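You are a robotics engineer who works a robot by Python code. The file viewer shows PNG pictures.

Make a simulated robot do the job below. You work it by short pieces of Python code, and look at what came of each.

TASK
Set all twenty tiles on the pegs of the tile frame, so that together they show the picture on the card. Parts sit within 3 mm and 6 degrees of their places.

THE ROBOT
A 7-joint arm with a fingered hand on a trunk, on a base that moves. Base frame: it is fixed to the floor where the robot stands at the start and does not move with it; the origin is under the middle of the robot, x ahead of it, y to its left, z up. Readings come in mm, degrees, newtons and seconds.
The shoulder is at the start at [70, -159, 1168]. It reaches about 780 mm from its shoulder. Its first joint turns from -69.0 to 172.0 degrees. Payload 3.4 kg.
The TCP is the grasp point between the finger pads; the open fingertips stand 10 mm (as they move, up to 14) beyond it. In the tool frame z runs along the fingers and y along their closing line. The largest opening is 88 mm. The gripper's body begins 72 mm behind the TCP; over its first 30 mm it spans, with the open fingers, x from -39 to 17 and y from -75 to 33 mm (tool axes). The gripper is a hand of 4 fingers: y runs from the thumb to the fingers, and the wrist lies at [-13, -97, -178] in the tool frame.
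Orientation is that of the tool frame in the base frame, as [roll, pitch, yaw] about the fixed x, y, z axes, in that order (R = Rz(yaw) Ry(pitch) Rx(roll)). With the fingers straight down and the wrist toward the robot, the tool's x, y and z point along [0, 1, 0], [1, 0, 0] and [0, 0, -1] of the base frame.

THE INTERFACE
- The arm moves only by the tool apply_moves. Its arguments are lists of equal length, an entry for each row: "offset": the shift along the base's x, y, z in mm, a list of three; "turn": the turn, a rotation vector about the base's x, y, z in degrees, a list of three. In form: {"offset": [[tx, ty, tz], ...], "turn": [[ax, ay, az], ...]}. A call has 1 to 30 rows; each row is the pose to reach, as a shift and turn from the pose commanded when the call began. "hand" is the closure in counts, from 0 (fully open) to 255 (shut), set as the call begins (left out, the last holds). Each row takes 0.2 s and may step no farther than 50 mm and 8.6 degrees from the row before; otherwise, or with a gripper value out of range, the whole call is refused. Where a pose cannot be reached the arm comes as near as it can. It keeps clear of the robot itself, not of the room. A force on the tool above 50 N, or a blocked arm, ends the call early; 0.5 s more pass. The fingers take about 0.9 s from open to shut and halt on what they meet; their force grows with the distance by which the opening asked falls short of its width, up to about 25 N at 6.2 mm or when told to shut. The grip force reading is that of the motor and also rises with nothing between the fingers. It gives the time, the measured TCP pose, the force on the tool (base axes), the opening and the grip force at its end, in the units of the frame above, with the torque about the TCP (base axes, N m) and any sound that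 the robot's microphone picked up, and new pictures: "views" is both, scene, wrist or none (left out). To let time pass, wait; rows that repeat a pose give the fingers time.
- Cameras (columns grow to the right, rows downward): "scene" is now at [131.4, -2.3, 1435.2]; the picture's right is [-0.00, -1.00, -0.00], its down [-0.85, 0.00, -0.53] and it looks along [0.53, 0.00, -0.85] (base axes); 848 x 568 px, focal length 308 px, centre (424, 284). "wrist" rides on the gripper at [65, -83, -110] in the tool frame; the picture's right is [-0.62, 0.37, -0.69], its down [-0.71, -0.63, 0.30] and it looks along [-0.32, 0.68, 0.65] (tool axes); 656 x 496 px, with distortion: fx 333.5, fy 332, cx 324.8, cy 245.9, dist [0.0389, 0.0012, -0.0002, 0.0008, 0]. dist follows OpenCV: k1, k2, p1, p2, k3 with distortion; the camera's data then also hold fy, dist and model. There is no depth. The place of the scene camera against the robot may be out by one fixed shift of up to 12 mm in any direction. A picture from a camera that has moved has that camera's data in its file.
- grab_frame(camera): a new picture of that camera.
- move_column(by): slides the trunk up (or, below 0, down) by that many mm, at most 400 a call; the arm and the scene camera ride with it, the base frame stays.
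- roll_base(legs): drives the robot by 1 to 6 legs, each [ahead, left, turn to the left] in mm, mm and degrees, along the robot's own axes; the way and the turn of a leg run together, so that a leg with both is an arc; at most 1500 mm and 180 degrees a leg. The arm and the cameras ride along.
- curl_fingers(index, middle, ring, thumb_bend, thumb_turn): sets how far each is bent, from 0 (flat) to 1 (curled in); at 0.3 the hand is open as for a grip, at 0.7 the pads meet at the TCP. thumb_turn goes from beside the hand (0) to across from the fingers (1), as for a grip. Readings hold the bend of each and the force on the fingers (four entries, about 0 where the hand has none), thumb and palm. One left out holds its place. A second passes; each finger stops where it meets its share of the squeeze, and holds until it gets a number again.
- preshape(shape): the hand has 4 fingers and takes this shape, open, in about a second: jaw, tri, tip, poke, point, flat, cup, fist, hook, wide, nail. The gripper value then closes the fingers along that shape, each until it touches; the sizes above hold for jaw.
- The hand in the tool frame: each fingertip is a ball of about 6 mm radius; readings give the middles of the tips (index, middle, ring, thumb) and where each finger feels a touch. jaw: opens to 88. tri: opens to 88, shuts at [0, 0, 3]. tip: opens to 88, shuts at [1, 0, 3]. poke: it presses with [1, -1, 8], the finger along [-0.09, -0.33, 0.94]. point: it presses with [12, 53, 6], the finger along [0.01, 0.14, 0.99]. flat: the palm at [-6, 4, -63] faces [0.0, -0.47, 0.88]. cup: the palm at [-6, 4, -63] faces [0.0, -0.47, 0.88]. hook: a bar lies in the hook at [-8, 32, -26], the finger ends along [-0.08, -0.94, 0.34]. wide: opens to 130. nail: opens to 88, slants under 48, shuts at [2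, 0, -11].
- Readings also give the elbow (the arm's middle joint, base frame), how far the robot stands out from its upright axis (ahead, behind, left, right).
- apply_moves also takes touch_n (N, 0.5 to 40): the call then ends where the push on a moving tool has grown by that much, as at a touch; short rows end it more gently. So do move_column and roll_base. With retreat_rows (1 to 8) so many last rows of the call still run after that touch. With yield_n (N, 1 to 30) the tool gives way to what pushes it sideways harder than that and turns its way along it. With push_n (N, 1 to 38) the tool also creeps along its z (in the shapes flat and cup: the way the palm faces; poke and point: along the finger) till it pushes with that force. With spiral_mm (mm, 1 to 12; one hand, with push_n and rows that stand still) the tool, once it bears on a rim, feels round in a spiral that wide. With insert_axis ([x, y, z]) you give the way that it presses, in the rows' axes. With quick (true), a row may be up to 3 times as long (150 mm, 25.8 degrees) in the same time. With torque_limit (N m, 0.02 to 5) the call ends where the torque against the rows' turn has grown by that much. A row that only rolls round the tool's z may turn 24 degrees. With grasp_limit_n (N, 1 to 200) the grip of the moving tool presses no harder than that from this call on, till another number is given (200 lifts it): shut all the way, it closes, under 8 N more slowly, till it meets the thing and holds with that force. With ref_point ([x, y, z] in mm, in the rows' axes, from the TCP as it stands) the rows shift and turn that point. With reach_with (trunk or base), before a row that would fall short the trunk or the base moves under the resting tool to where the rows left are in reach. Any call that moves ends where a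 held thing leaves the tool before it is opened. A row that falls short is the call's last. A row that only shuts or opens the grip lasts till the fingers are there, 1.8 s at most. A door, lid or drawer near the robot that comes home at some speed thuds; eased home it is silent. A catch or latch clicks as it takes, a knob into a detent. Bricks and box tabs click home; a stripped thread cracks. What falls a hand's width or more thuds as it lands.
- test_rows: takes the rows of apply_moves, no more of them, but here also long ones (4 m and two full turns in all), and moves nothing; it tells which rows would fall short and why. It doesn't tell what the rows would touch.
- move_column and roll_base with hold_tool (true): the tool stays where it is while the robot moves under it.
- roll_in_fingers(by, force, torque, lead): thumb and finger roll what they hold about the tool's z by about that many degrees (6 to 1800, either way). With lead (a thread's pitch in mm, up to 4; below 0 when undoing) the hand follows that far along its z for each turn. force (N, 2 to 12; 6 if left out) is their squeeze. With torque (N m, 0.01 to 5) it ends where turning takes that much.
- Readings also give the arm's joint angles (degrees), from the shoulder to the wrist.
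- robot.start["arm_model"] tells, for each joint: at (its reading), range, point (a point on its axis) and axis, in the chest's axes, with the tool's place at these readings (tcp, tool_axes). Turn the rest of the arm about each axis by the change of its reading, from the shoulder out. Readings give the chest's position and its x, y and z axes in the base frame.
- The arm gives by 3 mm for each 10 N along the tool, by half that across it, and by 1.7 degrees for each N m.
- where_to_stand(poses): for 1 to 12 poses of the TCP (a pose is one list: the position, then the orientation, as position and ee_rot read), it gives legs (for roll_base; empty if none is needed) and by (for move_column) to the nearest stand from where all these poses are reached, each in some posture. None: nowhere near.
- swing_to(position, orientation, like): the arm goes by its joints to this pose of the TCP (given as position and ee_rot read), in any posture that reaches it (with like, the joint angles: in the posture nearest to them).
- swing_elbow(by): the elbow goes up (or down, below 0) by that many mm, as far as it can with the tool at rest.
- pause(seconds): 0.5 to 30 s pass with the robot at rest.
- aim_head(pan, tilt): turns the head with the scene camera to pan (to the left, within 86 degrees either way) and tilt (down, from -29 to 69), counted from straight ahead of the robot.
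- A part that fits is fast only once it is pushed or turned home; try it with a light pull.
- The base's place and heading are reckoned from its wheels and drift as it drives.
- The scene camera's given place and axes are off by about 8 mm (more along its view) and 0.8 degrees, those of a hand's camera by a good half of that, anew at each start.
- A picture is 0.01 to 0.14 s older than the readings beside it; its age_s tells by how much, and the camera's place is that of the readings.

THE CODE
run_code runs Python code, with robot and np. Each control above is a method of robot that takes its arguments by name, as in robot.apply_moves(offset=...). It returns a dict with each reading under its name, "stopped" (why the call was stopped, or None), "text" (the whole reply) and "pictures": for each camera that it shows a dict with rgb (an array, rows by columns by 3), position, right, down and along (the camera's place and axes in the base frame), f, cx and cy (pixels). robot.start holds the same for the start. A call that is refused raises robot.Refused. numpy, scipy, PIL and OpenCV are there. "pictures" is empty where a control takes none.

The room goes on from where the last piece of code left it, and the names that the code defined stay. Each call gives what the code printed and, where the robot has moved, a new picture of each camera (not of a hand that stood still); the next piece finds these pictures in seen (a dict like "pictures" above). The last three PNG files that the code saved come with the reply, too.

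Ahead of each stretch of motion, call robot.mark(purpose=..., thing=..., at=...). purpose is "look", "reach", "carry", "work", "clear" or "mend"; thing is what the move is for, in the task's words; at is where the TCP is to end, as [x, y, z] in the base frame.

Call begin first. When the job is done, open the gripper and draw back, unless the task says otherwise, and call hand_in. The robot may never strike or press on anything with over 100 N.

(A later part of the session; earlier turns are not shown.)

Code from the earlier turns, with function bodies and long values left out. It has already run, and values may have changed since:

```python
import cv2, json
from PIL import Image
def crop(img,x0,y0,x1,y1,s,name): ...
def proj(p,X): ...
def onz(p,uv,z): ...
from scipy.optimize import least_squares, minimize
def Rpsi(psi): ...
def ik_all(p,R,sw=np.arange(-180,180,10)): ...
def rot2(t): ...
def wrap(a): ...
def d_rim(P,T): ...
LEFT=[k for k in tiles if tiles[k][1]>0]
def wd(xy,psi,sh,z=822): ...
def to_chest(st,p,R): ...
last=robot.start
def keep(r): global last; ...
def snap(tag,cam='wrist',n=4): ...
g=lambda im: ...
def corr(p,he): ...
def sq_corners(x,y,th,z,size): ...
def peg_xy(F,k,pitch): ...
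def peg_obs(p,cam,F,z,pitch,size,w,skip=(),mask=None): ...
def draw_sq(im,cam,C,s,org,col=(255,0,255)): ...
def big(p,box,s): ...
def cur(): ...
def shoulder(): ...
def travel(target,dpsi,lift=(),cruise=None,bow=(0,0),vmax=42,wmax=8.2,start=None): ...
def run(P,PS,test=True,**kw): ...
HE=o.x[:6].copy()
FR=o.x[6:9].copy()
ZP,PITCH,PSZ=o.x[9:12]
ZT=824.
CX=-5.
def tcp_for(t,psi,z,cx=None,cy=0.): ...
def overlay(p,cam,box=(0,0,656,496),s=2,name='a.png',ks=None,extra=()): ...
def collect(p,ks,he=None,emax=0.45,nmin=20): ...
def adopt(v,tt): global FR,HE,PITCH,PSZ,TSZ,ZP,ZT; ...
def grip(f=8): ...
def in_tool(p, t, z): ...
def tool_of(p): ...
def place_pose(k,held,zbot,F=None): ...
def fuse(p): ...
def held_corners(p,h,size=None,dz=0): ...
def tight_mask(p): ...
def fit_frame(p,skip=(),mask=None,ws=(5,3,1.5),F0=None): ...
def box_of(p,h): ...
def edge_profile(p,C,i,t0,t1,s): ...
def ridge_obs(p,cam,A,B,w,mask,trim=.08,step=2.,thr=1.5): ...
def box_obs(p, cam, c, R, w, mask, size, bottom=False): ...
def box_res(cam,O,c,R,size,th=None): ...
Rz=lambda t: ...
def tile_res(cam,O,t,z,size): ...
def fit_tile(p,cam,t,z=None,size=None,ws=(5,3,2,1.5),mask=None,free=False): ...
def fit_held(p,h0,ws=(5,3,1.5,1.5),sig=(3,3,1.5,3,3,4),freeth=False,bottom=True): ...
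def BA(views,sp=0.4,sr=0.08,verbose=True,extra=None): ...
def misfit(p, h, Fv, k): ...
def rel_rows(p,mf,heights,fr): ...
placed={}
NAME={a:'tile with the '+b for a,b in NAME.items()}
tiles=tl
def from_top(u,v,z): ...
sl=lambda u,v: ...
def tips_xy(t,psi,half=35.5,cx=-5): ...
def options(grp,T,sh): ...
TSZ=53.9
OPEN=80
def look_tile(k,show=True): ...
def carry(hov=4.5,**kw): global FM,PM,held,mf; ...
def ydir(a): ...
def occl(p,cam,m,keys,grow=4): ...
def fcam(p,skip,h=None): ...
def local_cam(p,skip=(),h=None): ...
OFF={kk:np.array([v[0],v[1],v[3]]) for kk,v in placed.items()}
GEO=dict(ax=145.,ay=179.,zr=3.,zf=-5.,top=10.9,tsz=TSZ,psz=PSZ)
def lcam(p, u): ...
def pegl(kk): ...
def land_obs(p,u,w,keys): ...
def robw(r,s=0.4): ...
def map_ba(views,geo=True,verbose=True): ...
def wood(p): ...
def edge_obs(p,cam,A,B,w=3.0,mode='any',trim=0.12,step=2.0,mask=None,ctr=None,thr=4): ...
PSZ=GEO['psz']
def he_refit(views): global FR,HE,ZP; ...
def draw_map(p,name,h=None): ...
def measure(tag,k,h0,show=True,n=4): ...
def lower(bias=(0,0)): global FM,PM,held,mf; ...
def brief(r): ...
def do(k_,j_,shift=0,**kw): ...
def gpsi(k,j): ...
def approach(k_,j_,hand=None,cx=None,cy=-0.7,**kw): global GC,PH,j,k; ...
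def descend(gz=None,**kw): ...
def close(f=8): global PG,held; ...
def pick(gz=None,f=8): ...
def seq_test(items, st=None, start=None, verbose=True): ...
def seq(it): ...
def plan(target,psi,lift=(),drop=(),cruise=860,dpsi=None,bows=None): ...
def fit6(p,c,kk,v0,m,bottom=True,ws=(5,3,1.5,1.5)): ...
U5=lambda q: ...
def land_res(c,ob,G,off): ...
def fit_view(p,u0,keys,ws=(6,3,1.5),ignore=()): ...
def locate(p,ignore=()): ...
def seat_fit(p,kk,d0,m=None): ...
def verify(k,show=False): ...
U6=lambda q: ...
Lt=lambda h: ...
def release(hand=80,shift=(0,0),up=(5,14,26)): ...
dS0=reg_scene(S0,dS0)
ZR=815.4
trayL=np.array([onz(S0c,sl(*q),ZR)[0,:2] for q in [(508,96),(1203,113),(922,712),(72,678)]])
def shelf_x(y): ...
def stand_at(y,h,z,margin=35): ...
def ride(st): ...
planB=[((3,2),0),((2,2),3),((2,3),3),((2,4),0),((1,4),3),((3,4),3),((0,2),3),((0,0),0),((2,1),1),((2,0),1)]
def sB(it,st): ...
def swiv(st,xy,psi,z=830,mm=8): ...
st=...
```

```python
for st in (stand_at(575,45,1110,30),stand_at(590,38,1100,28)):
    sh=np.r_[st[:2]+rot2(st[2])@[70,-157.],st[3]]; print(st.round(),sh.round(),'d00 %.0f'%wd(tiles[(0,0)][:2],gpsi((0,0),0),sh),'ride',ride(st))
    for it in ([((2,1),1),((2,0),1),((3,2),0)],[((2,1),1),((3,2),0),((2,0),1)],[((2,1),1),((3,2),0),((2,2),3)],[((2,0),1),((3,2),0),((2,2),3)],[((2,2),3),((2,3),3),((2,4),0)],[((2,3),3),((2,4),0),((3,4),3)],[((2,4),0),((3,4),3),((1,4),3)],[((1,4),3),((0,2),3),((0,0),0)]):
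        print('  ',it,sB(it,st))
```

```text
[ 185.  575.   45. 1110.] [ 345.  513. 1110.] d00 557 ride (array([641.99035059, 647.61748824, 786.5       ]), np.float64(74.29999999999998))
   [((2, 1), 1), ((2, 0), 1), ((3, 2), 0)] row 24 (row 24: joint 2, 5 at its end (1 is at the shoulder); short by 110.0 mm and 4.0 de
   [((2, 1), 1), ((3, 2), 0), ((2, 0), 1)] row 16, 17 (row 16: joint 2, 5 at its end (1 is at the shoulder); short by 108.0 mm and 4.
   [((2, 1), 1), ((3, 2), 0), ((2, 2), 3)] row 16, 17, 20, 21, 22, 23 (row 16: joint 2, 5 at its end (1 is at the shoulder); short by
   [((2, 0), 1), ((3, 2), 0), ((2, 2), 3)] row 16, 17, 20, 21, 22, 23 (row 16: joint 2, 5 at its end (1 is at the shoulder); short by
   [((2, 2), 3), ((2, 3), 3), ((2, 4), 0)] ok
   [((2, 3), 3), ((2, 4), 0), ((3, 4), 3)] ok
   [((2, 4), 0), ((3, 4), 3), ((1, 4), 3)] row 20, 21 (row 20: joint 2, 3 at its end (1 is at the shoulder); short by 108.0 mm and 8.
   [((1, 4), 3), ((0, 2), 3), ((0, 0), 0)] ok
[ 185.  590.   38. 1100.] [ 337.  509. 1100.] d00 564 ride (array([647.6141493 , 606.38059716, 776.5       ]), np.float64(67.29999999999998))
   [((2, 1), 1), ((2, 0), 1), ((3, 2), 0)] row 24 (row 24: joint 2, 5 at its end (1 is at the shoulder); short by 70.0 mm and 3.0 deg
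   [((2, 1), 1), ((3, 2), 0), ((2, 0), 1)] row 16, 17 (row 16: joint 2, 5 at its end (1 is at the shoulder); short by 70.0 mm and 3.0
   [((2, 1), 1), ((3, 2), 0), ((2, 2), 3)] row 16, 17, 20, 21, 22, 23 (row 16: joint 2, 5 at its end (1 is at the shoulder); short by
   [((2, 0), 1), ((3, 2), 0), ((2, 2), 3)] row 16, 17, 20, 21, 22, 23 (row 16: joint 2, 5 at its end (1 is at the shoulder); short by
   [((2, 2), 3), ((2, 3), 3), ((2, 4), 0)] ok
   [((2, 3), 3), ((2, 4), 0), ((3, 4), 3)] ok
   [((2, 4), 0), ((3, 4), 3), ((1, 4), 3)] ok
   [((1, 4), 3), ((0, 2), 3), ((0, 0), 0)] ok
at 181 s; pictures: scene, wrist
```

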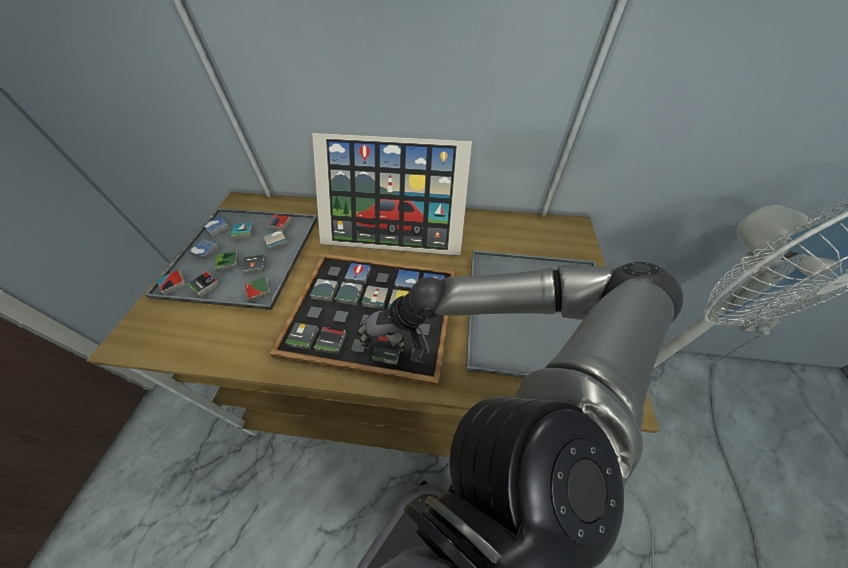

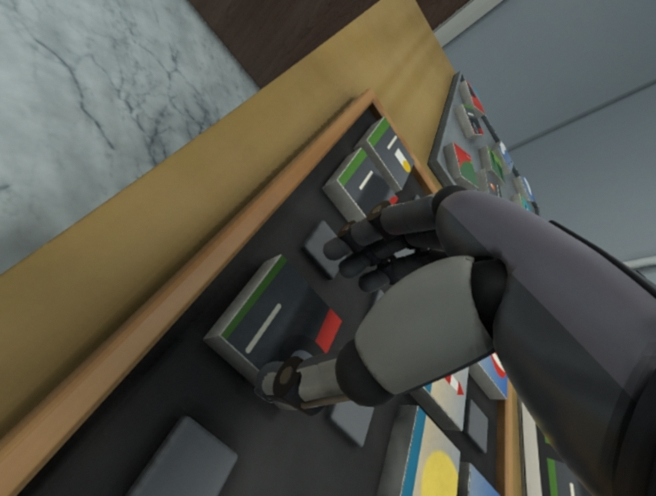

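```python
W=((3,2),2,146,174)
for st in (stand_at(575,45,1110,30),stand_at(605,38,1090,28)):
    sh=np.r_[st[:2]+rot2(st[2])@[70,-157.],st[3]]; print(st.round(),sh.round(),'d00 %.0f'%wd(tiles[(0,0)][:2],gpsi((0,0),0),sh))
    for it in ([W],[W,((2,1),1),((2,0),1)],[((2,1),1),W,((2,0),1)],[((2,1),1),((2,0),1),((0,0),0)],[((2,0),1),((0,0),0),((2,2),3)],[((2,2),3),((2,3),3),((2,4),0)],[((2,4),0),((3,4),3),((1,4),3)],[((2,4),0),((1,4),3),((3,4),3)],[((3,4),3),((1,4),3),((0,2),3)]):
        print('  ',it,sB(it,st))
```

```text
[ 185.  575.   45. 1110.] [ 345.  513. 1110.] d00 557
   [((3, 2), 2, 146, 174)] row 8 (row 8: joint 7 at its end (1 is at the shoulder); short by 8.0 mm and 1.0 degrees; 
   [((3, 2), 2, 146, 174), ((2, 1), 1), ((2, 0), 1)] row 8 (row 8: joint 7 at its end (1 is at the shoulder); short by 8.0 mm and 1.0 degrees; 
   [((2, 1), 1), ((3, 2), 2, 146, 174), ((2, 0), 1)] row 16 (row 16: joint 6, 7 at its end (1 is at the shoulder); short by 6.0 mm and 1.0 degr
   [((2, 1), 1), ((2, 0), 1), ((0, 0), 0)] ok
   [((2, 0), 1), ((0, 0), 0), ((2, 2), 3)] ok
   [((2, 2), 3), ((2, 3), 3), ((2, 4), 0)] ok
   [((2, 4), 0), ((3, 4), 3), ((1, 4), 3)] row 20, 21 (row 20: joint 2, 3 at its end (1 is at the shoulder); short by 108.0 mm and 8.
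   [((2, 4), 0), ((1, 4), 3), ((3, 4), 3)] row 12, 13 (row 12: joint 2, 3 at its end (1 is at the shoulder); short by 84.0 mm and 7.0
   [((3, 4), 3), ((1, 4), 3), ((0, 2), 3)] ok
[ 186.  605.   38. 1090.] [ 338.  524. 1090.] d00 558
   [((3, 2), 2, 146, 174)] row 8 (row 8: joint 6, 7 at its end (1 is at the shoulder); short by 16.0 mm and 1.0 degre
   [((3, 2), 2, 146, 174), ((2, 1), 1), ((2, 0), 1)] row 8 (row 8: joint 6, 7 at its end (1 is at the shoulder); short by 16.0 mm and 1.0 degre
   [((2, 1), 1), ((3, 2), 2, 146, 174), ((2, 0), 1)] row 16 (row 16: joint 6, 7 at its end (1 is at the shoulder); short by 15.0 mm and 1.0 deg
   [((2, 1), 1), ((2, 0), 1), ((0, 0), 0)] ok
   [((2, 0), 1), ((0, 0), 0), ((2, 2), 3)] ok
   [((2, 2), 3), ((2, 3), 3), ((2, 4), 0)] ok
   [((2, 4), 0), ((3, 4), 3), ((1, 4), 3)] ok
   [((2, 4), 0), ((1, 4), 3), ((3, 4), 3)] row 12, 13 (row 12: joint 2, 3 at its end (1 is at the shoulder); short by 118.0 mm and 10
   [((3, 4), 3), ((1, 4), 3), ((0, 2), 3)] ok
at 181 s; pictures: scene, wrist
```

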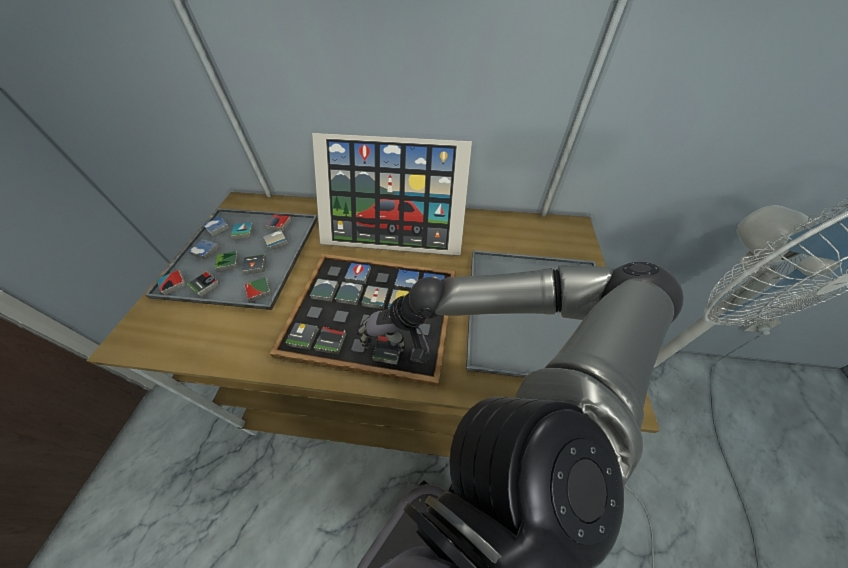

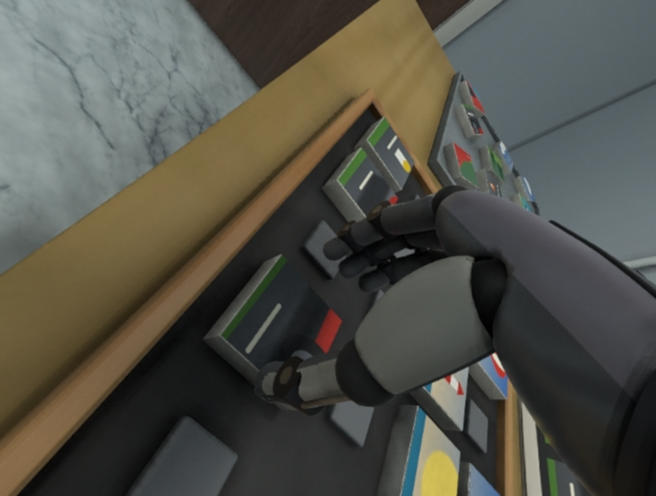

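```python
cz=last['chest position'][2]
for st in ([120,480,30,cz],[110,500,40,cz],[130,540,20,cz],[110,520,30,cz]):
    st=np.array(st,float); sh=np.r_[st[:2]+rot2(st[2])@[70,-157.],st[3]]; print(st.round(),sh.round(),ride(st))
    for it in ([((2,1),1),((2,0),1),((3,2),0)],[((2,1),1),((3,2),0),((2,0),1)],[((3,2),0),((2,1),1),((2,0),1)]):
        print('  ',it,sB(it,st))
```

```text
[ 120.  480.   30. 1175.] [ 259.  379. 1175.] (array([580.23336488, 431.8599974 , 851.8       ]), np.float64(59.29999999999999))
   [((2, 1), 1), ((2, 0), 1), ((3, 2), 0)] ok
   [((2, 1), 1), ((3, 2), 0), ((2, 0), 1)] ok
   [((3, 2), 0), ((2, 1), 1), ((2, 0), 1)] ok
[ 110.  500.   40. 1175.] [ 265.  425. 1175.] (array([571.60080965, 532.51003733, 851.8       ]), np.float64(69.29999999999998))
   [((2, 1), 1), ((2, 0), 1), ((3, 2), 0)] ok
   [((2, 1), 1), ((3, 2), 0), ((2, 0), 1)] ok
   [((3, 2), 0), ((2, 1), 1), ((2, 0), 1)] ok
[ 130.  540.   20. 1175.] [ 249.  416. 1175.] (array([574.88196221, 412.6726671 , 851.8       ]), np.float64(49.29999999999999))
   [((2, 1), 1), ((2, 0), 1), ((3, 2), 0)] ok
   [((2, 1), 1), ((3, 2), 0), ((2, 0), 1)] ok
   [((3, 2), 0), ((2, 1), 1), ((2, 0), 1)] ok
[ 110.  520.   30. 1175.] [ 249.  419. 1175.] (array([570.23336488, 471.8599974 , 851.8       ]), np.float64(59.29999999999999))
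   [((2, 1), 1), ((2, 0), 1), ((3, 2), 0)] ok
   [((2, 1), 1), ((3, 2), 0), ((2, 0), 1)] ok
   [((3, 2), 0), ((2, 1), 1), ((2, 0), 1)] ok
at 181 s; pictures: scene, wrist
```

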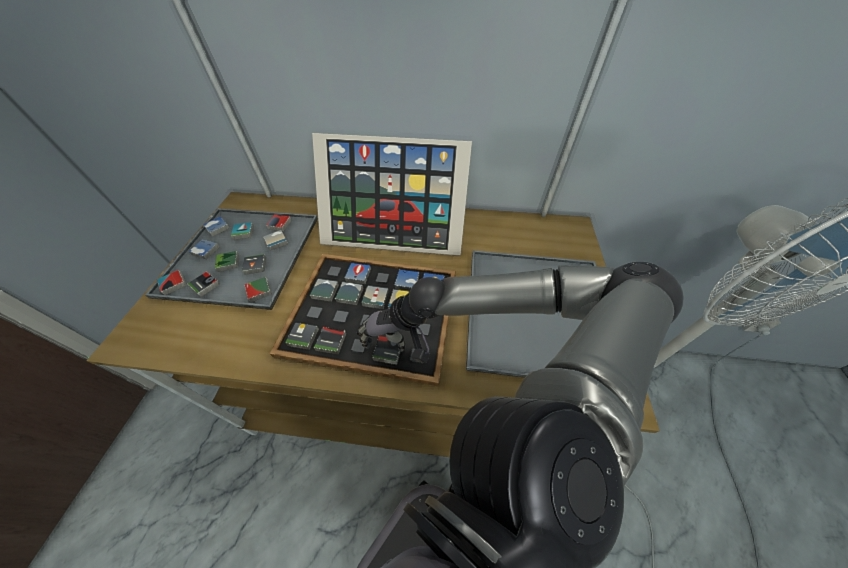

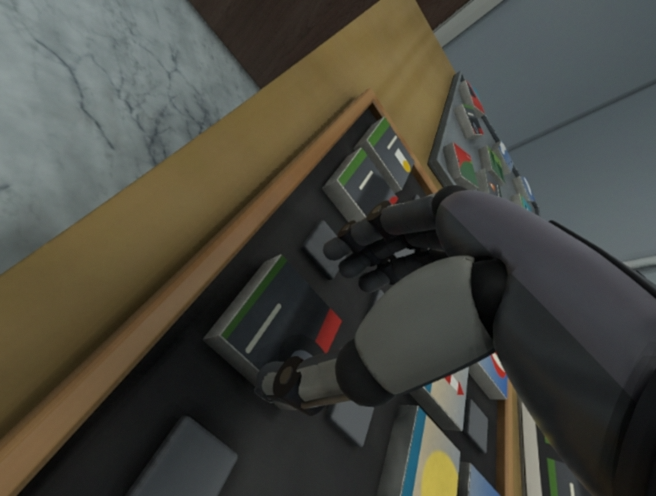

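```python
def leg_to(x,y,h):
    bx,by,bh=last['robot x, y, heading']; a=h-bh; d=rot2(-bh-a/2)@np.array([x-bx,y-by]); s=1 if abs(a)<1e-3 else np.radians(a/2)/np.sin(np.radians(a/2))
    return [round(float(d[0]*s),1),round(float(d[1]*s),1),round(float(a),2)]
def pre_pose(st,T,psi):
    bx,by,bh=last['robot x, y, heading']; return np.r_[np.array([bx,by])+rot2(bh-st[2])@(T[:2]-st[:2]),T[2]],psi+bh-st[2]
SA=snap('A_last','scene',6); SA['placed']=list(placed)
st=np.array([110,500,40.]); kk,jj=(2,1),1
T=tcp_for(tiles[kk],gpsi(kk,jj),885); Tp,psp=pre_pose(st,T,gpsi(kk,jj)); print(Tp,psp,leg_to(*st))
robot.mark(purpose='reach',thing=NAME[kk],at=[round(T[0]),round(T[1]),821])
P,PS=plan(Tp,psp,cruise=885); run(P,PS,test=False,hand=OPEN)
SA2=snap('A_last2','scene',6)
r=keep(robot.roll_base(legs=[leg_to(*st)])); print(r['text'])
WB=fuse(snap('B0',n=5)); SB=snap('B0','scene',6)
im=big(WB,(0,0,656,496),2)
for o in LEFT: draw_sq(im,corr(WB,HE),sq_corners(*tiles[o],ZT,TSZ),2,(0,0))
Image.fromarray(im).save('a.png')
```

```text
[649.74968878 130.83749396 885.        ] 43.75875706379716 [382.8, 324.1, -13.4]
path rows 8 bow 0 wrist 313-365 turn -39
 t 184 [650.0, 129.8, 885.6] [179.9, -0.3, 133.9] F [-0.1, 0.5, -1.0] w 61.1 q [129, 98, 33, 113, -126, -44, 42] 
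time: 186.9
position: [690.5, 514.8, 883.5]
ee_rot: [180.0, -0.3, 121.3]
contact_force: [-0.1, 0.0, 0.0]
wrist_torque: [0.04, 0.0, -0.01]
grip_width: 61.1
gripper_force: 0.0
shape: jaw
bend: [0.42, 0.43, 0.42, 0.42, 0.99]
finger forces: [0.0, 0.0, 0.0, 0.0, 0.0, 0.1]
fingertips: [[4.7, 36.2, 2.5], [-8.6, 36.1, 3.0], [-22.7, 37.5, 0.5], [0.6, -37.2, 3.1]]
joint angles: [129.3, 97.8, 32.7, 112.9, -126.3, -44.5, 41.8]
elbow: [447.5, 224.6, 1143.8]
trunk travel left (down, up): [-798.0, 42.0]
robot x, y, heading: [113.6, 511.9, 40.6]
stands out: [498.0, 251.0, 258.0, 503.0]
chest position: [112.3, 509.7, 1174.4]
chest axes: [[0.7562, 0.6543, 0.0008], [-0.6543, 0.7562, 0.0024], [0.001, -0.0023, 1.0]]
head pan, tilt: [-51.9, 51.9]
at 187 s; pictures: scene, wrist, a.png
```

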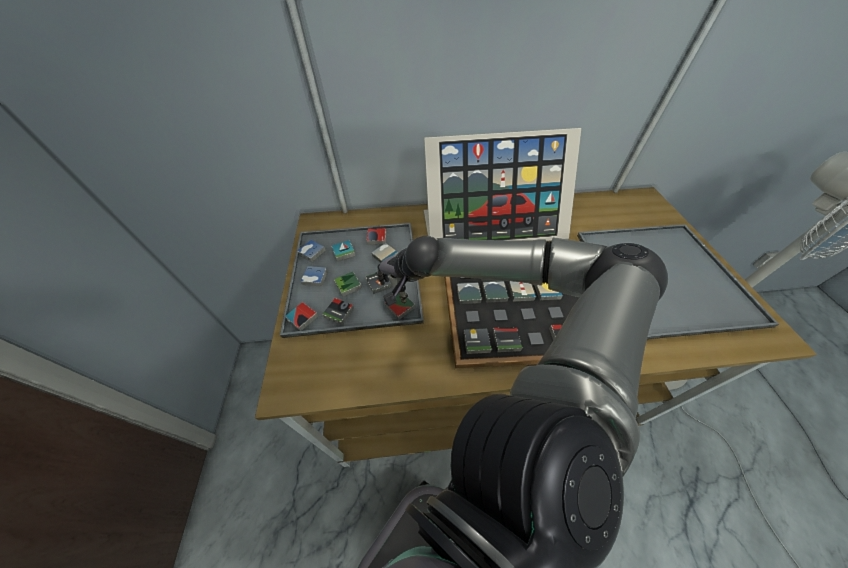

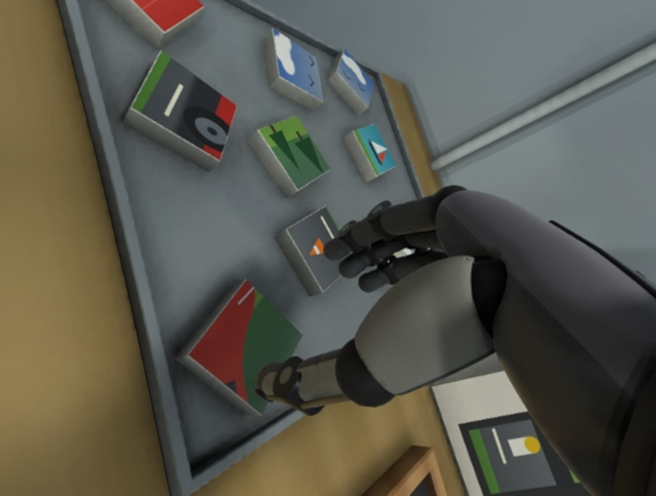

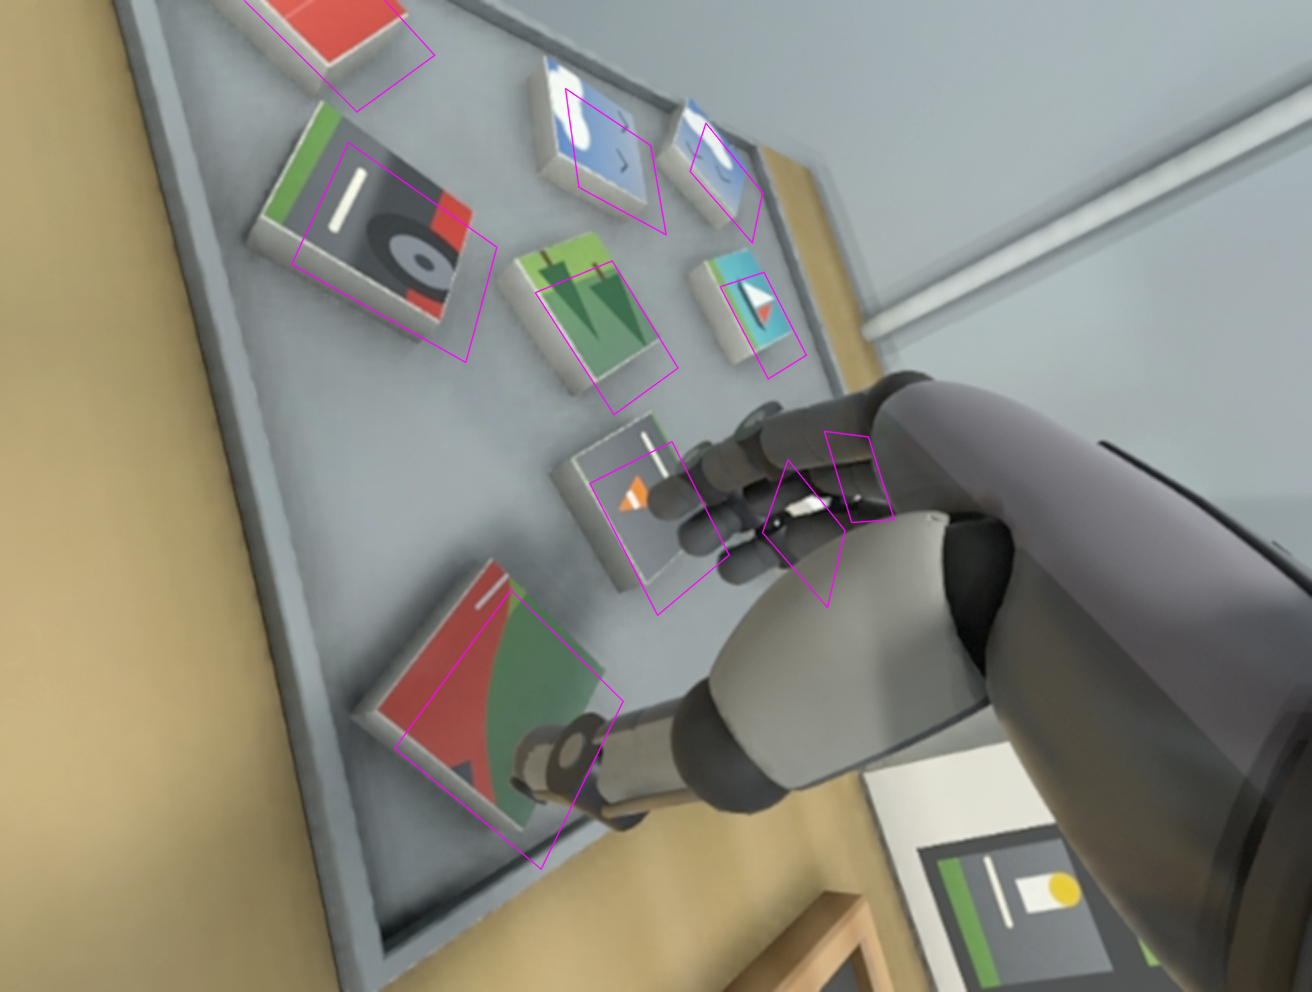

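```python
def apply_shift(d,c0):
    global FR,trayL
    f=lambda xy:c0+rot2(d[2])@(np.array(xy)-c0)+d[:2]
    for o in tiles:
        if o not in placed: tiles[o]=np.r_[f(tiles[o][:2]),tiles[o][2]+d[2]]
    FR=np.r_[f(FR[:2]),FR[2]+d[2]]; trayL=np.array([f(q) for q in trayL])
cB=corr(WB,HE)
pick_=[((2,1),[(492,560),(378,712),(605,672),(522,830)]),((3,2),[(327,103),(262,217),(440,322),(473,212)]),((2,0),[(514,263),(594,233),(597,380),(660,338)]),((3,4),[(572,459),(653,411),(645,584)]),((0,2),[(547,58),(558,155),(647,205)]),((2,4),[(705,263),(750,248),(753,352)])]
A=[];B=[]
for o,uvs in pick_:
    X=onz(cB,(np.array(uvs)+.5)/2-.5,ZT)[:,:2]; C=sq_corners(*tiles[o],ZT,53.5)[:,:2]
    for x in X: A.append(C[np.linalg.norm(C-(x-[0,14]),axis=1).argmin()]); B.append(x)
A=np.array(A);B=np.array(B); c0=A.mean(0)
o=least_squares(lambda d:(c0+(A-c0)@rot2(d[2]).T+d[:2]-B).ravel(),[0,14,0]); print(o.x.round(2),np.abs(o.fun).max().round(1),c0)
FR_A=FR.copy(); tilesA={a:b.copy() for a,b in tiles.items()}; dW=o.x.copy(); apply_shift(dW,c0)
for kk in LEFT:
    v,O,e=fit_tile(WB,cB,tiles[kk],ws=(3,2,1.5))
    if v is not None:
        ne=[int((O[:,0]==i).sum()) for i in range(4)]; print(kk,(v[:3]-tiles[kk]).round(1),ne,round(e,2))
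        if e<.2 and sum(n>=5 for n in ne)>=3: tiles[kk]=v[:3]
print('frame by the tray',FR.round(1))
# scene camera: its error from the last picture at the old stand, then the frame in the new one
def scene_frame(p,dc,F,free,ws=(3,2,1.2),poly=None):
    p['tcp']=p['position']; m=np.zeros(p['rgb'].shape[:2],np.uint8)
    if poly is not None: cv2.fillPoly(m,[np.array(q,np.int32) for q in poly],1)
    x=np.zeros(6)
    def cam_of(x):
        c=corr(p,dc+x if free=='cam' else dc); Fx=F+x[:3] if free=='frame' else F; R=Rz(-Fx[2]); c['position']=R@(c['position']-np.r_[Fx[:2],ZP+(x[3] if free=='frame' else 0)])
        for a in('right','down','along'): c[a]=R@c[a]
        return c
    for w in ws:
        c=cam_of(x); ob={'peg':peg_obs(p,c,np.zeros(3),0,68.,PSZ,w,skip=placed,mask=m),'rim':np.zeros((0,8)),'tile':{}}
        for kk in placed:
            O=box_obs(p,c,np.r_[pegl(kk)+OFF[kk][:2],GEO['top']],np.eye(3),w,m,TSZ)
            if len(O)>=8: ob['tile'][kk]=O
        oo=least_squares(lambda x:np.concatenate([robw(r) for r in land_res(cam_of(x),ob,GEO,OFF).values()]+[x*([.03]*3+[.5]*3 if free=='cam' else [.01,.01,.1,.3,1,1])]),x); x=oo.x
    print(free,x.round(2),len(oo.fun),np.median(np.abs(oo.fun)).round(2)); return x,cam_of(x)
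crop(g(SB['rgb']),270,200,600,380,4,'b.png'); crop(g(SA2['rgb']),250,220,480,400,5,'c.png')
```

```text
[-3.94 12.76  0.83] 2.6 [775.2879502  598.72969484]
(0, 0) [-0.9  0.7  0.7] [16, 11, 20, 8] 0.14
(2, 4) [-1.3  0.2 -1. ] [19, 9, 21, 3] 0.07
(0, 2) [-0.1  1.4 -0.7] [10, 20, 19, 21] 0.06
(2, 0) [ 0.3  0.9 -0.3] [16, 30, 15, 27] 0.15
(3, 4) [0.4 0.1 3.9] [30, 19, 10, 7] 0.1
(2, 3) [1.  2.7 0.1] [0, 0, 20, 17] 0.04
(3, 2) [ 0.6  1.8 -1.3] [24, 43, 27, 41] 0.09
(2, 1) [ 0.3 -0.6 -0.2] [0, 40, 40, 32] 0.07
frame by the tray [642.6 196.9  -7.6]
at 187 s; pictures: b.png, c.png
```

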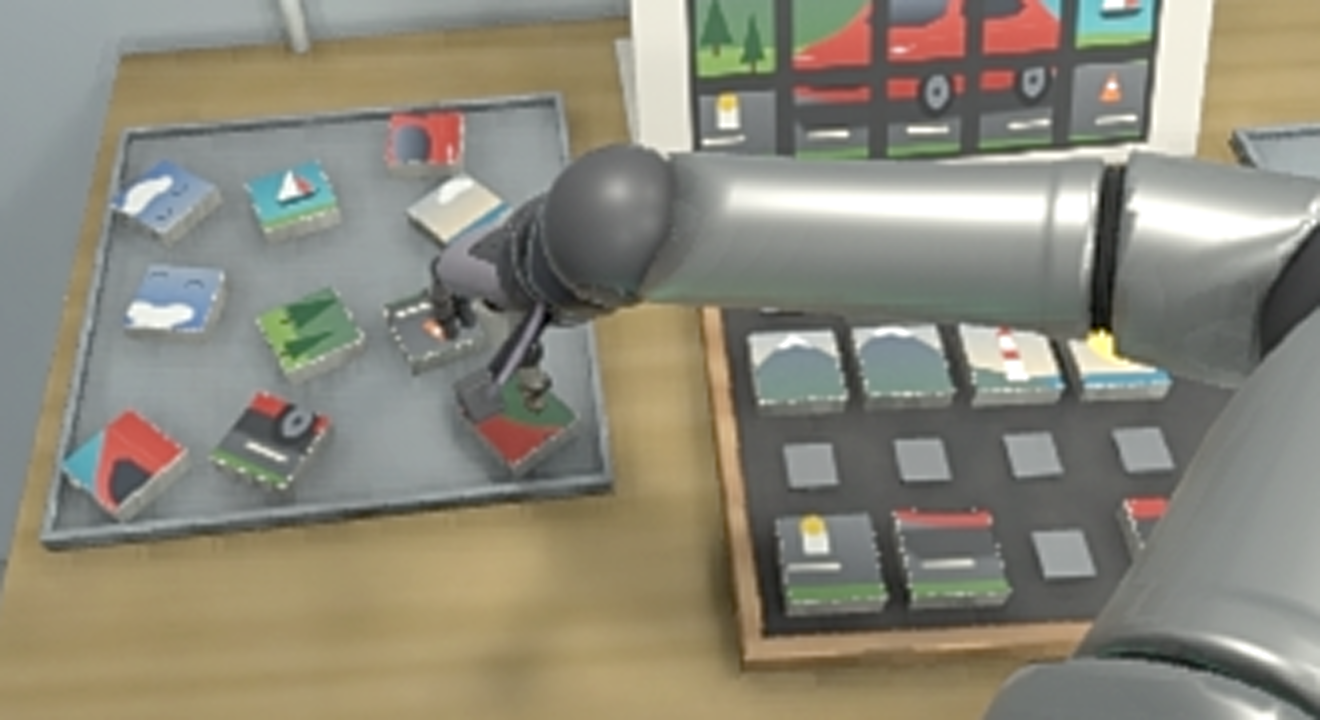

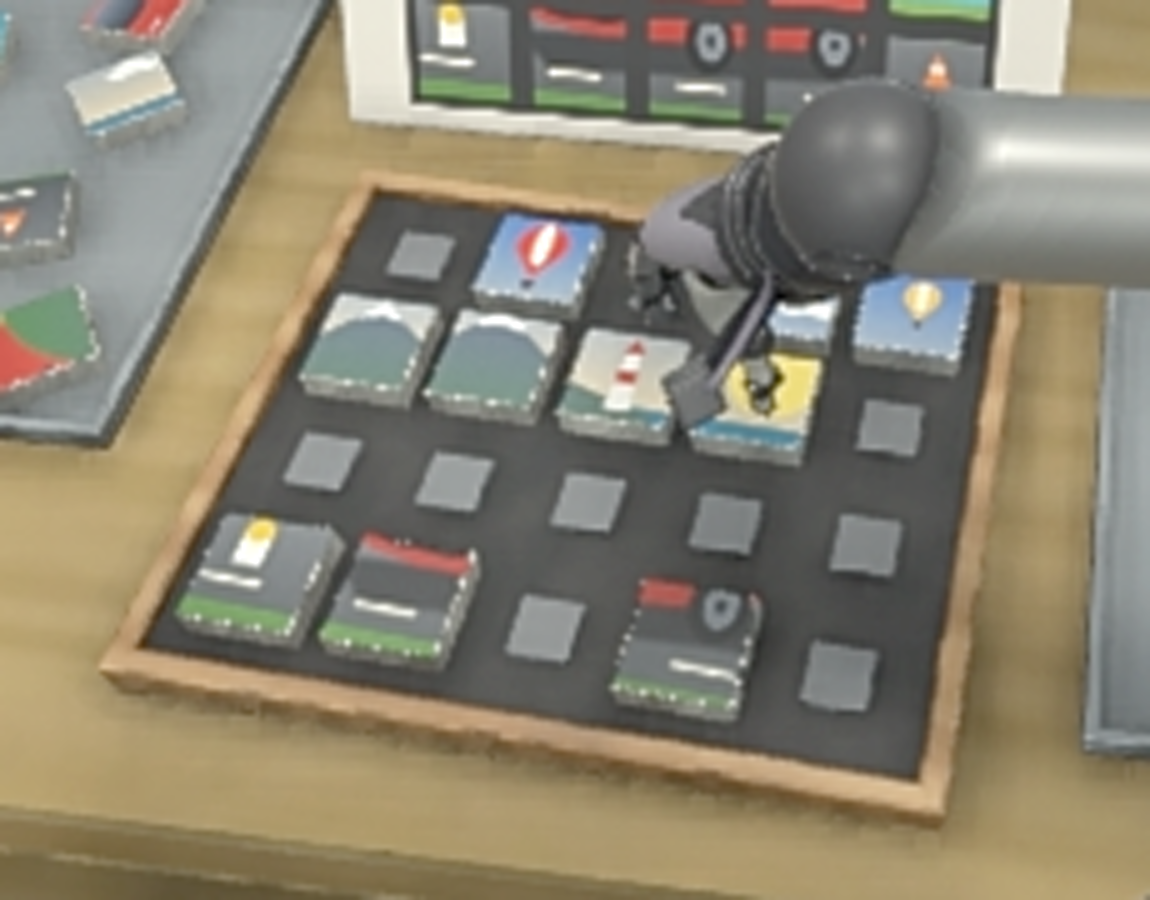

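```python
ca={(0,0):(422,255),(2,0):(323,461),(2,4):(866,544),(3,4):(840,676),(3,2):(546,628),(1,4):(890,428),(2,2):(588,502)}
oo=least_squares(lambda v:np.r_[np.concatenate([proj(corr(SA2,v),np.r_[peg_xy(FR_A,a,68),ZP])[0]-((np.array(u)+.5)/5-.5+[250,220]) for a,u in ca.items()]),(v[:3]-dS0[:3])/20,(v[3:]-dS0[3:])/1],dS0); dSA=oo.x; print(dSA.round(2),np.abs(oo.fun[:-6]).max().round(2))
cb={(2,0):(810,465),(2,1):(921,459),(2,2):(1031,453),(2,3):(1141,449),(3,2):(1063,553)}
oo=least_squares(lambda F:np.concatenate([proj(corr(SB,dSA),np.r_[peg_xy(F,a,68),ZP])[0]-((np.array(u)+.5)/4-.5+[270,200]) for a,u in cb.items()]),FR); print('frame by the scene camera',oo.x.round(1),np.abs(oo.fun).max().round(2))
X=onz(cB,[((np.array([848,930])+.5)/2-.5)],ZP+3.4)[0,:2]; print('rim corner seen',X.round(1),'expected',(FR[:2]+rot2(FR[2])@[145.5,179.6]).round(1))
Xs=onz(cB,(np.array([(383,955),(140,0),(762,152),(520,865)])+.5)/2-.5,ZR)[:,:2]; print('tray inner',Xs.round(1),d_rim(Xs,trayL).round(1))
options(LEFT,trayL,shoulder())
for it in ([((2,1),1),((2,0),1),((3,2),0)],[((2,1),1),((3,2),0),((2,0),1)]): print(seq(it))
```

```text
[  0.36 -10.38   3.18   0.38  -0.15   0.18] 0.34
frame by the scene camera [637.9 193.1  -8. ] 0.2
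rim corner seen [801.1 360.9] expected [810.5 355.8]
tray inner [[ 644.   458.6]
 [ 659.2  714. ]
 [1014.4  753. ]
 [ 682.8  455.9]] [-3.4 -3.2 -5.   0.2]
(0, 0) [930. 726.  47.]
(2, 4) [912. 636.  13.]
(2, 2) [955. 539.  81.]
(1, 4) [877. 522.  34.]
    j 0 psi   34 ->  -8 reach 564 510 rim [93. 84. 76. 54.] {(2, 2): 4}
(0, 2) [831. 716. 163.]
(2, 0) [787. 628. -70.]
    j 0 psi  -70 ->  -8 reach 577 330 rim [144. 134. 121. 105.] {}
    j 1 psi   20 ->  82 reach 489 446 rim [116. 129. 142.  89.] {}
(3, 4) [ 778.  546. -165.]
    j 1 psi  -75 ->  82 reach 543 553 rim [ 60.  56.  51. 113.] {}
    j 2 psi   15 -> 172 reach 461 535 rim [111.  98.  85.  84.] {}
    j 3 psi  105 -> -98 reach 576 407 rim [ 99. 112. 125.  55.] {}
(2, 3) [705. 740. 131.]
    j 2 psi  -49 -> 172 reach 547 554 rim [51. 57. 47.  4.] {}
    j 3 psi   41 -> -98 reach 472 428 rim [ 1. 11. 21.  6.] {}
(3, 2) [704. 654. -35.]
    j 0 psi  -35 ->  -8 reach 471 336 rim [75. 68. 60. 12.] {}
    j 1 psi   55 ->  82 reach 449 459 rim [49. 61. 73. 17.] {}
    j 2 psi  145 -> 172 reach 578 469 rim [ 4. 11. 18. 67.] {}
(2, 1) [692. 502. -59.]
    j 0 psi  -59 ->  -8 reach 428 350 rim [18. 10.  2. 20.] {}
    j 1 psi   31 ->  82 reach 389 473 rim [59. 58. 47.  3.] {}
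    j 2 psi  121 -> 172 reach 515 509 rim [ 7. 19. 30.  9.] {}
    j 3 psi -149 -> -98 reach 545 398 rim [12.  4. -4. 57.] {}
ok
ok
at 187 s; pictures: scene, wrist
```

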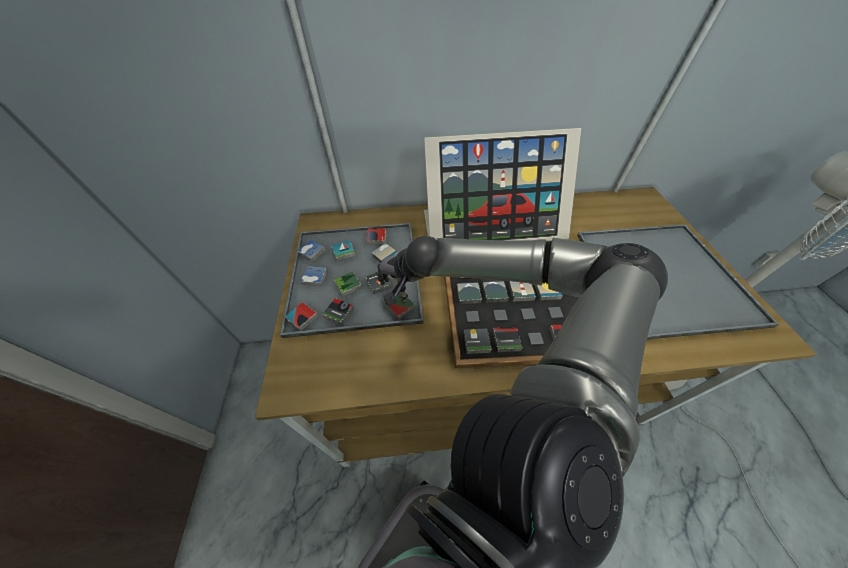

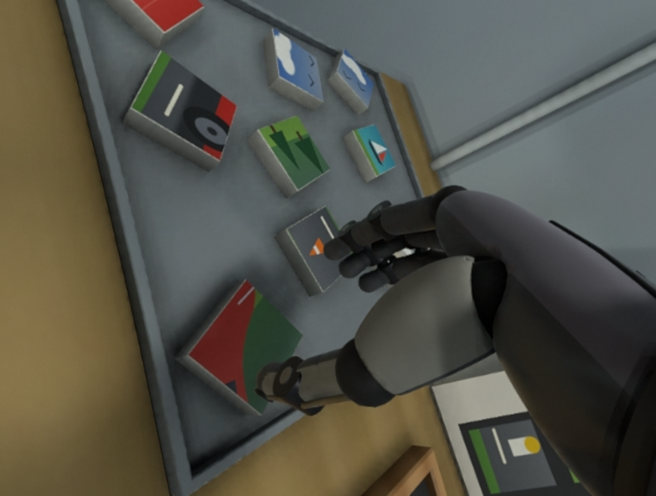

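```python
im=big(WB,(350,430,470,496),10)
for F,col in((FR,(255,0,255)),(np.array([637.9,193.1,-8.0]),(0,255,255))):
    for e in(0,10):
        L=np.array([[100,179.6+e],[145.5+e,179.6+e],[145.5+e,140],[145.5+e,179.6+e]])@rot2(F[2]).T+F[:2]; draw_sq(im,cB,np.c_[L,np.full(4,ZP+3.4)],10,(350,430),col)
Image.fromarray(im).save('a.png')
im=big(WB,(0,0,480,496),3); draw_sq(im,cB,np.c_[trayL,np.full(4,ZR)],3,(0,0)); 
for i in range(4):
    for t in np.linspace(0,.95,20): draw_sq(im,cB,np.c_[np.array([trayL[i]+(trayL[(i+1)%4]-trayL[i])*s for s in(t,t+.05)]),np.full(2,ZR)],3,(0,0))
Image.fromarray(im).save('b.png')
```

```text
at 187 s; pictures: a.png, b.png
```

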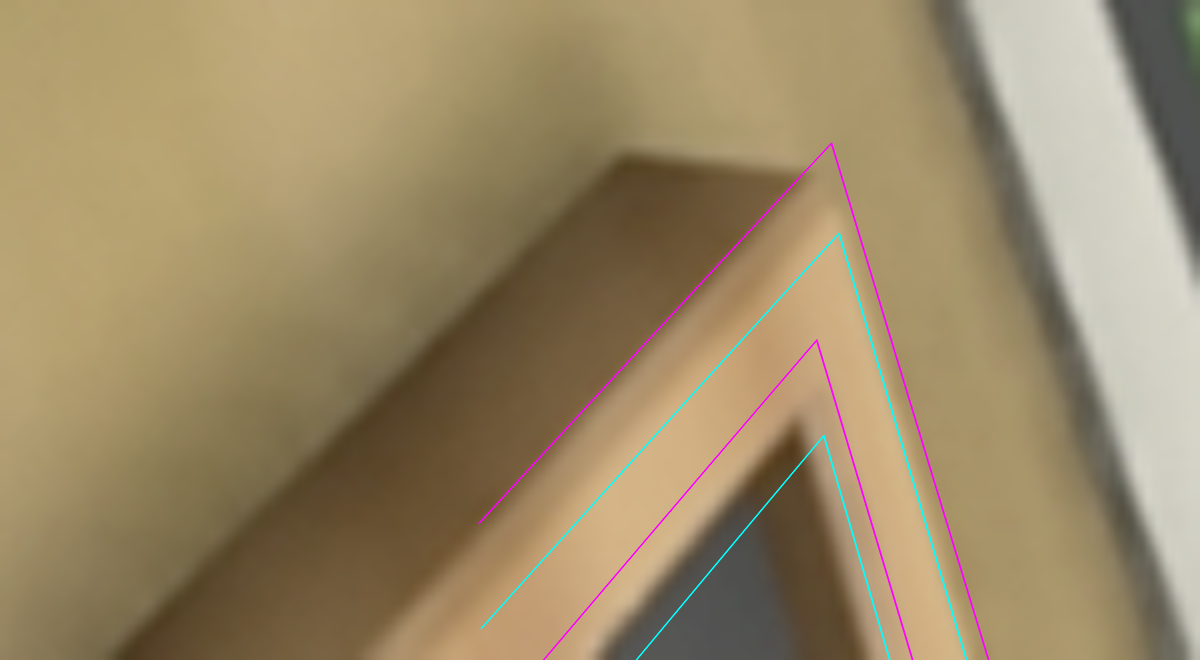

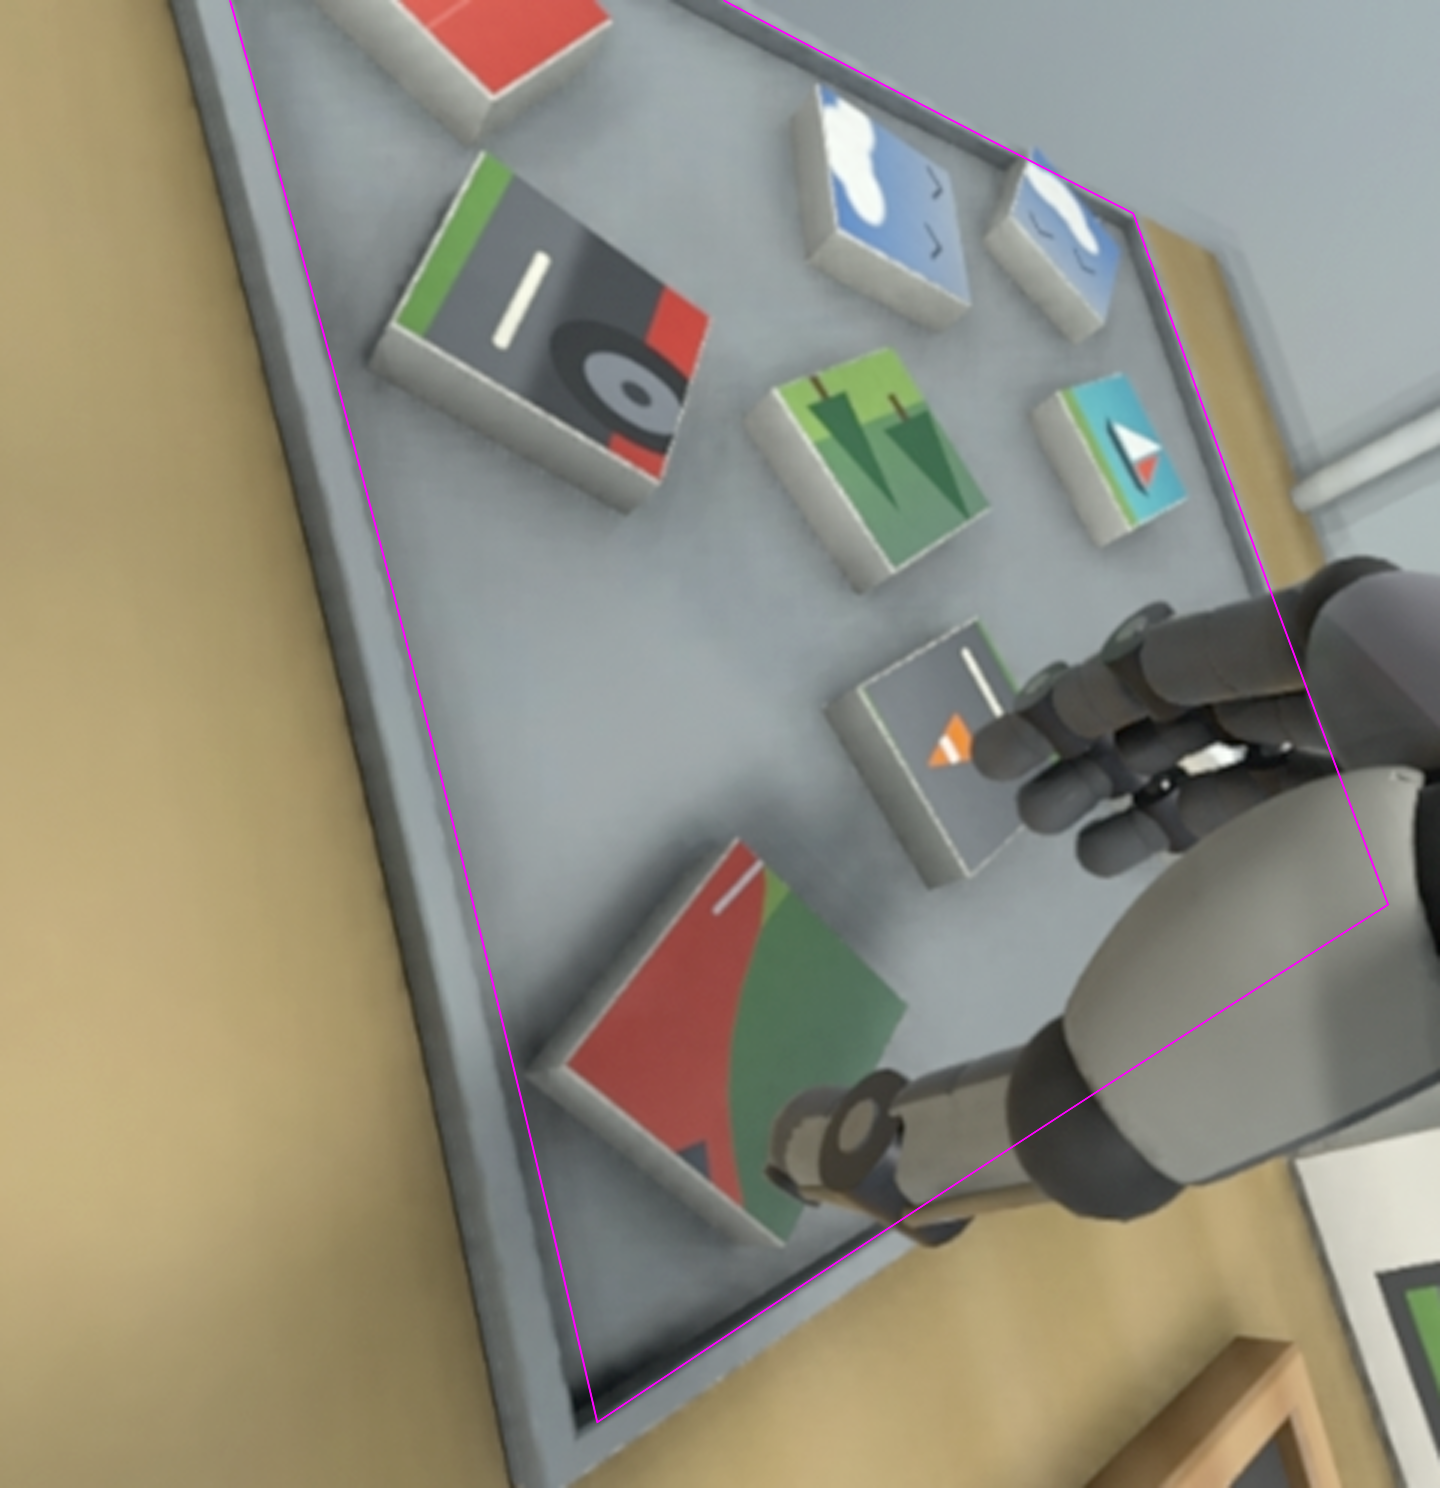

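```python
X=onz(cB,(np.array([805,408])+.5)/10-.5+[350,430],ZP+3.4)[0,:2]; FR=np.r_[X-rot2(-7.9)@[145.5,179.6],-7.9]; print(FR.round(1))
U3=lambda q:(np.array(q,float)+.5)/3-.5
def line_x(a,b,c,d):
    t=np.linalg.solve(np.c_[b-a,c-d],c-a); return a+t[0]*(b-a)
near=onz(cB,U3([(207,3),(572,1425)]),ZR)[:,:2]; right=onz(cB,U3([(578,1438),(880,1240)]),ZR)[:,:2]; left=onz(cB,U3([(706,3),(1008,158)]),ZR)[:,:2]; far=onz(cB,U3([(1131,222),(1262,590)]),ZR)[:,:2]
dn=near[0]-near[1]; dn/=np.linalg.norm(dn); up_=np.array([dn[1],-dn[0]]); c_nr=line_x(near[0],near[1],right[0],right[1])
print('tray',np.degrees(np.arctan2(up_[1],up_[0])).round(1),'width',((left-c_nr)@dn).round(1),'depth',((far-c_nr)@up_).round(1))
wd_,dp_=((left-c_nr)@dn).mean(),((far-c_nr)@up_).mean(); trayL=np.array([c_nr+up_*dp_+dn*wd_,c_nr+up_*dp_,c_nr,c_nr+dn*wd_])
approach((2,1),1,cruise=None) if False else None
```

```text
[637.2 195.5  -7.9]
tray -3.3 width [319.5 318.4] depth [343.  341.9]
at 187 s; pictures: none, as the robot has not moved
```

```python
def plan_short(target,psi):
    p0,R0,ps0=cur(); return travel(target,float(wrap(psi-ps0)),vmax=22)
k,j=(2,1),1; GC=(CX,-0.7); psi=gpsi(k,j); T=tcp_for(tiles[k],psi,ZT+23,*GC)
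robot.mark(purpose='reach',thing=NAME[k],at=(T-[0,0,24]).round().tolist())
run(*plan_short(T,psi)); PH=look_tile(k)
pick(); carry(hov=9)
```

```text
t 188 [689.0, 508.2, 846.1] [-179.9, -0.3, 121.3] F [0.3, 0.0, -0.7] w 61.1 q [127, 94, 26, 110, -132, -36, 49] 
tile (2, 1) [692.3 502.5 -58.9] moved [0.7 0.1 0.2] [8, 15, 41, 37] e 0.06
 t 190 [690.1, 507.1, 819.0] [-180.0, 0.4, 120.8] F [-0.1, 0.7, -0.5] w 61.1 q [124, 87, 21, 107, -140, -30, 63] 
 t 191 [690.1, 507.1, 819.2] [-180.0, 0.4, 120.8] F [0.4, 1.1, 0.2] w 48.7 q [124, 87, 21, 107, -140, -30, 63] 
  tips [[5.2, 28.9, 3.0], [-8.5, 29.8, 2.5], [-23.4, 29.7, -0.2], [0.8, -32.9, 3.4]] forces [4.0, 2.0, 1.7, 0.0, 7.5, 0.0] touch [[4.6, 25.1, 3.3], [-8.8, 24.5, 3.6], [-23.1, 24.4, 0.3], [0.6, -28.7, 2.0]]
in hand [-4.99 -1.87 -2.24] [-0.4 -1.7  0.4 -0.1 -0.5  2.2] e 0.04 {1: 14, 2: 43, 3: 30}
path rows 14 bow 0 wrist 371-461 turn 53
 t 195 [608.7, 268.4, 842.3] [179.8, -0.2, 173.7] F [0.4, 0.0, 1.3] w 48.5 q [119, 129, 56, 86, -69, -75, -88] 
  forces [3.9, 2.0, 1.7, 0.0, 7.6, 0.1]
held [-5.16 -1.91 -2.23] moved [-0.2 -0.   0.   0.2 -0.6 -0.1] e 0.07 {1: 14, 2: 43, 3: 22, 5: 19, 6: 45, 9: 7, 11: 6}
frame [639.86 194.21  -8.05 818.24   0.02   0.08] inliers 628/719 {'peg': (187, 0.19), 'rim': (59, 0.23), (1, 2): (29, 0.46)}
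off [2.55 0.97] turn -0.02 over peg 10.63 tilt [0.  0.5]
at 195 s; pictures: scene, wrist, h.png, a.png
```

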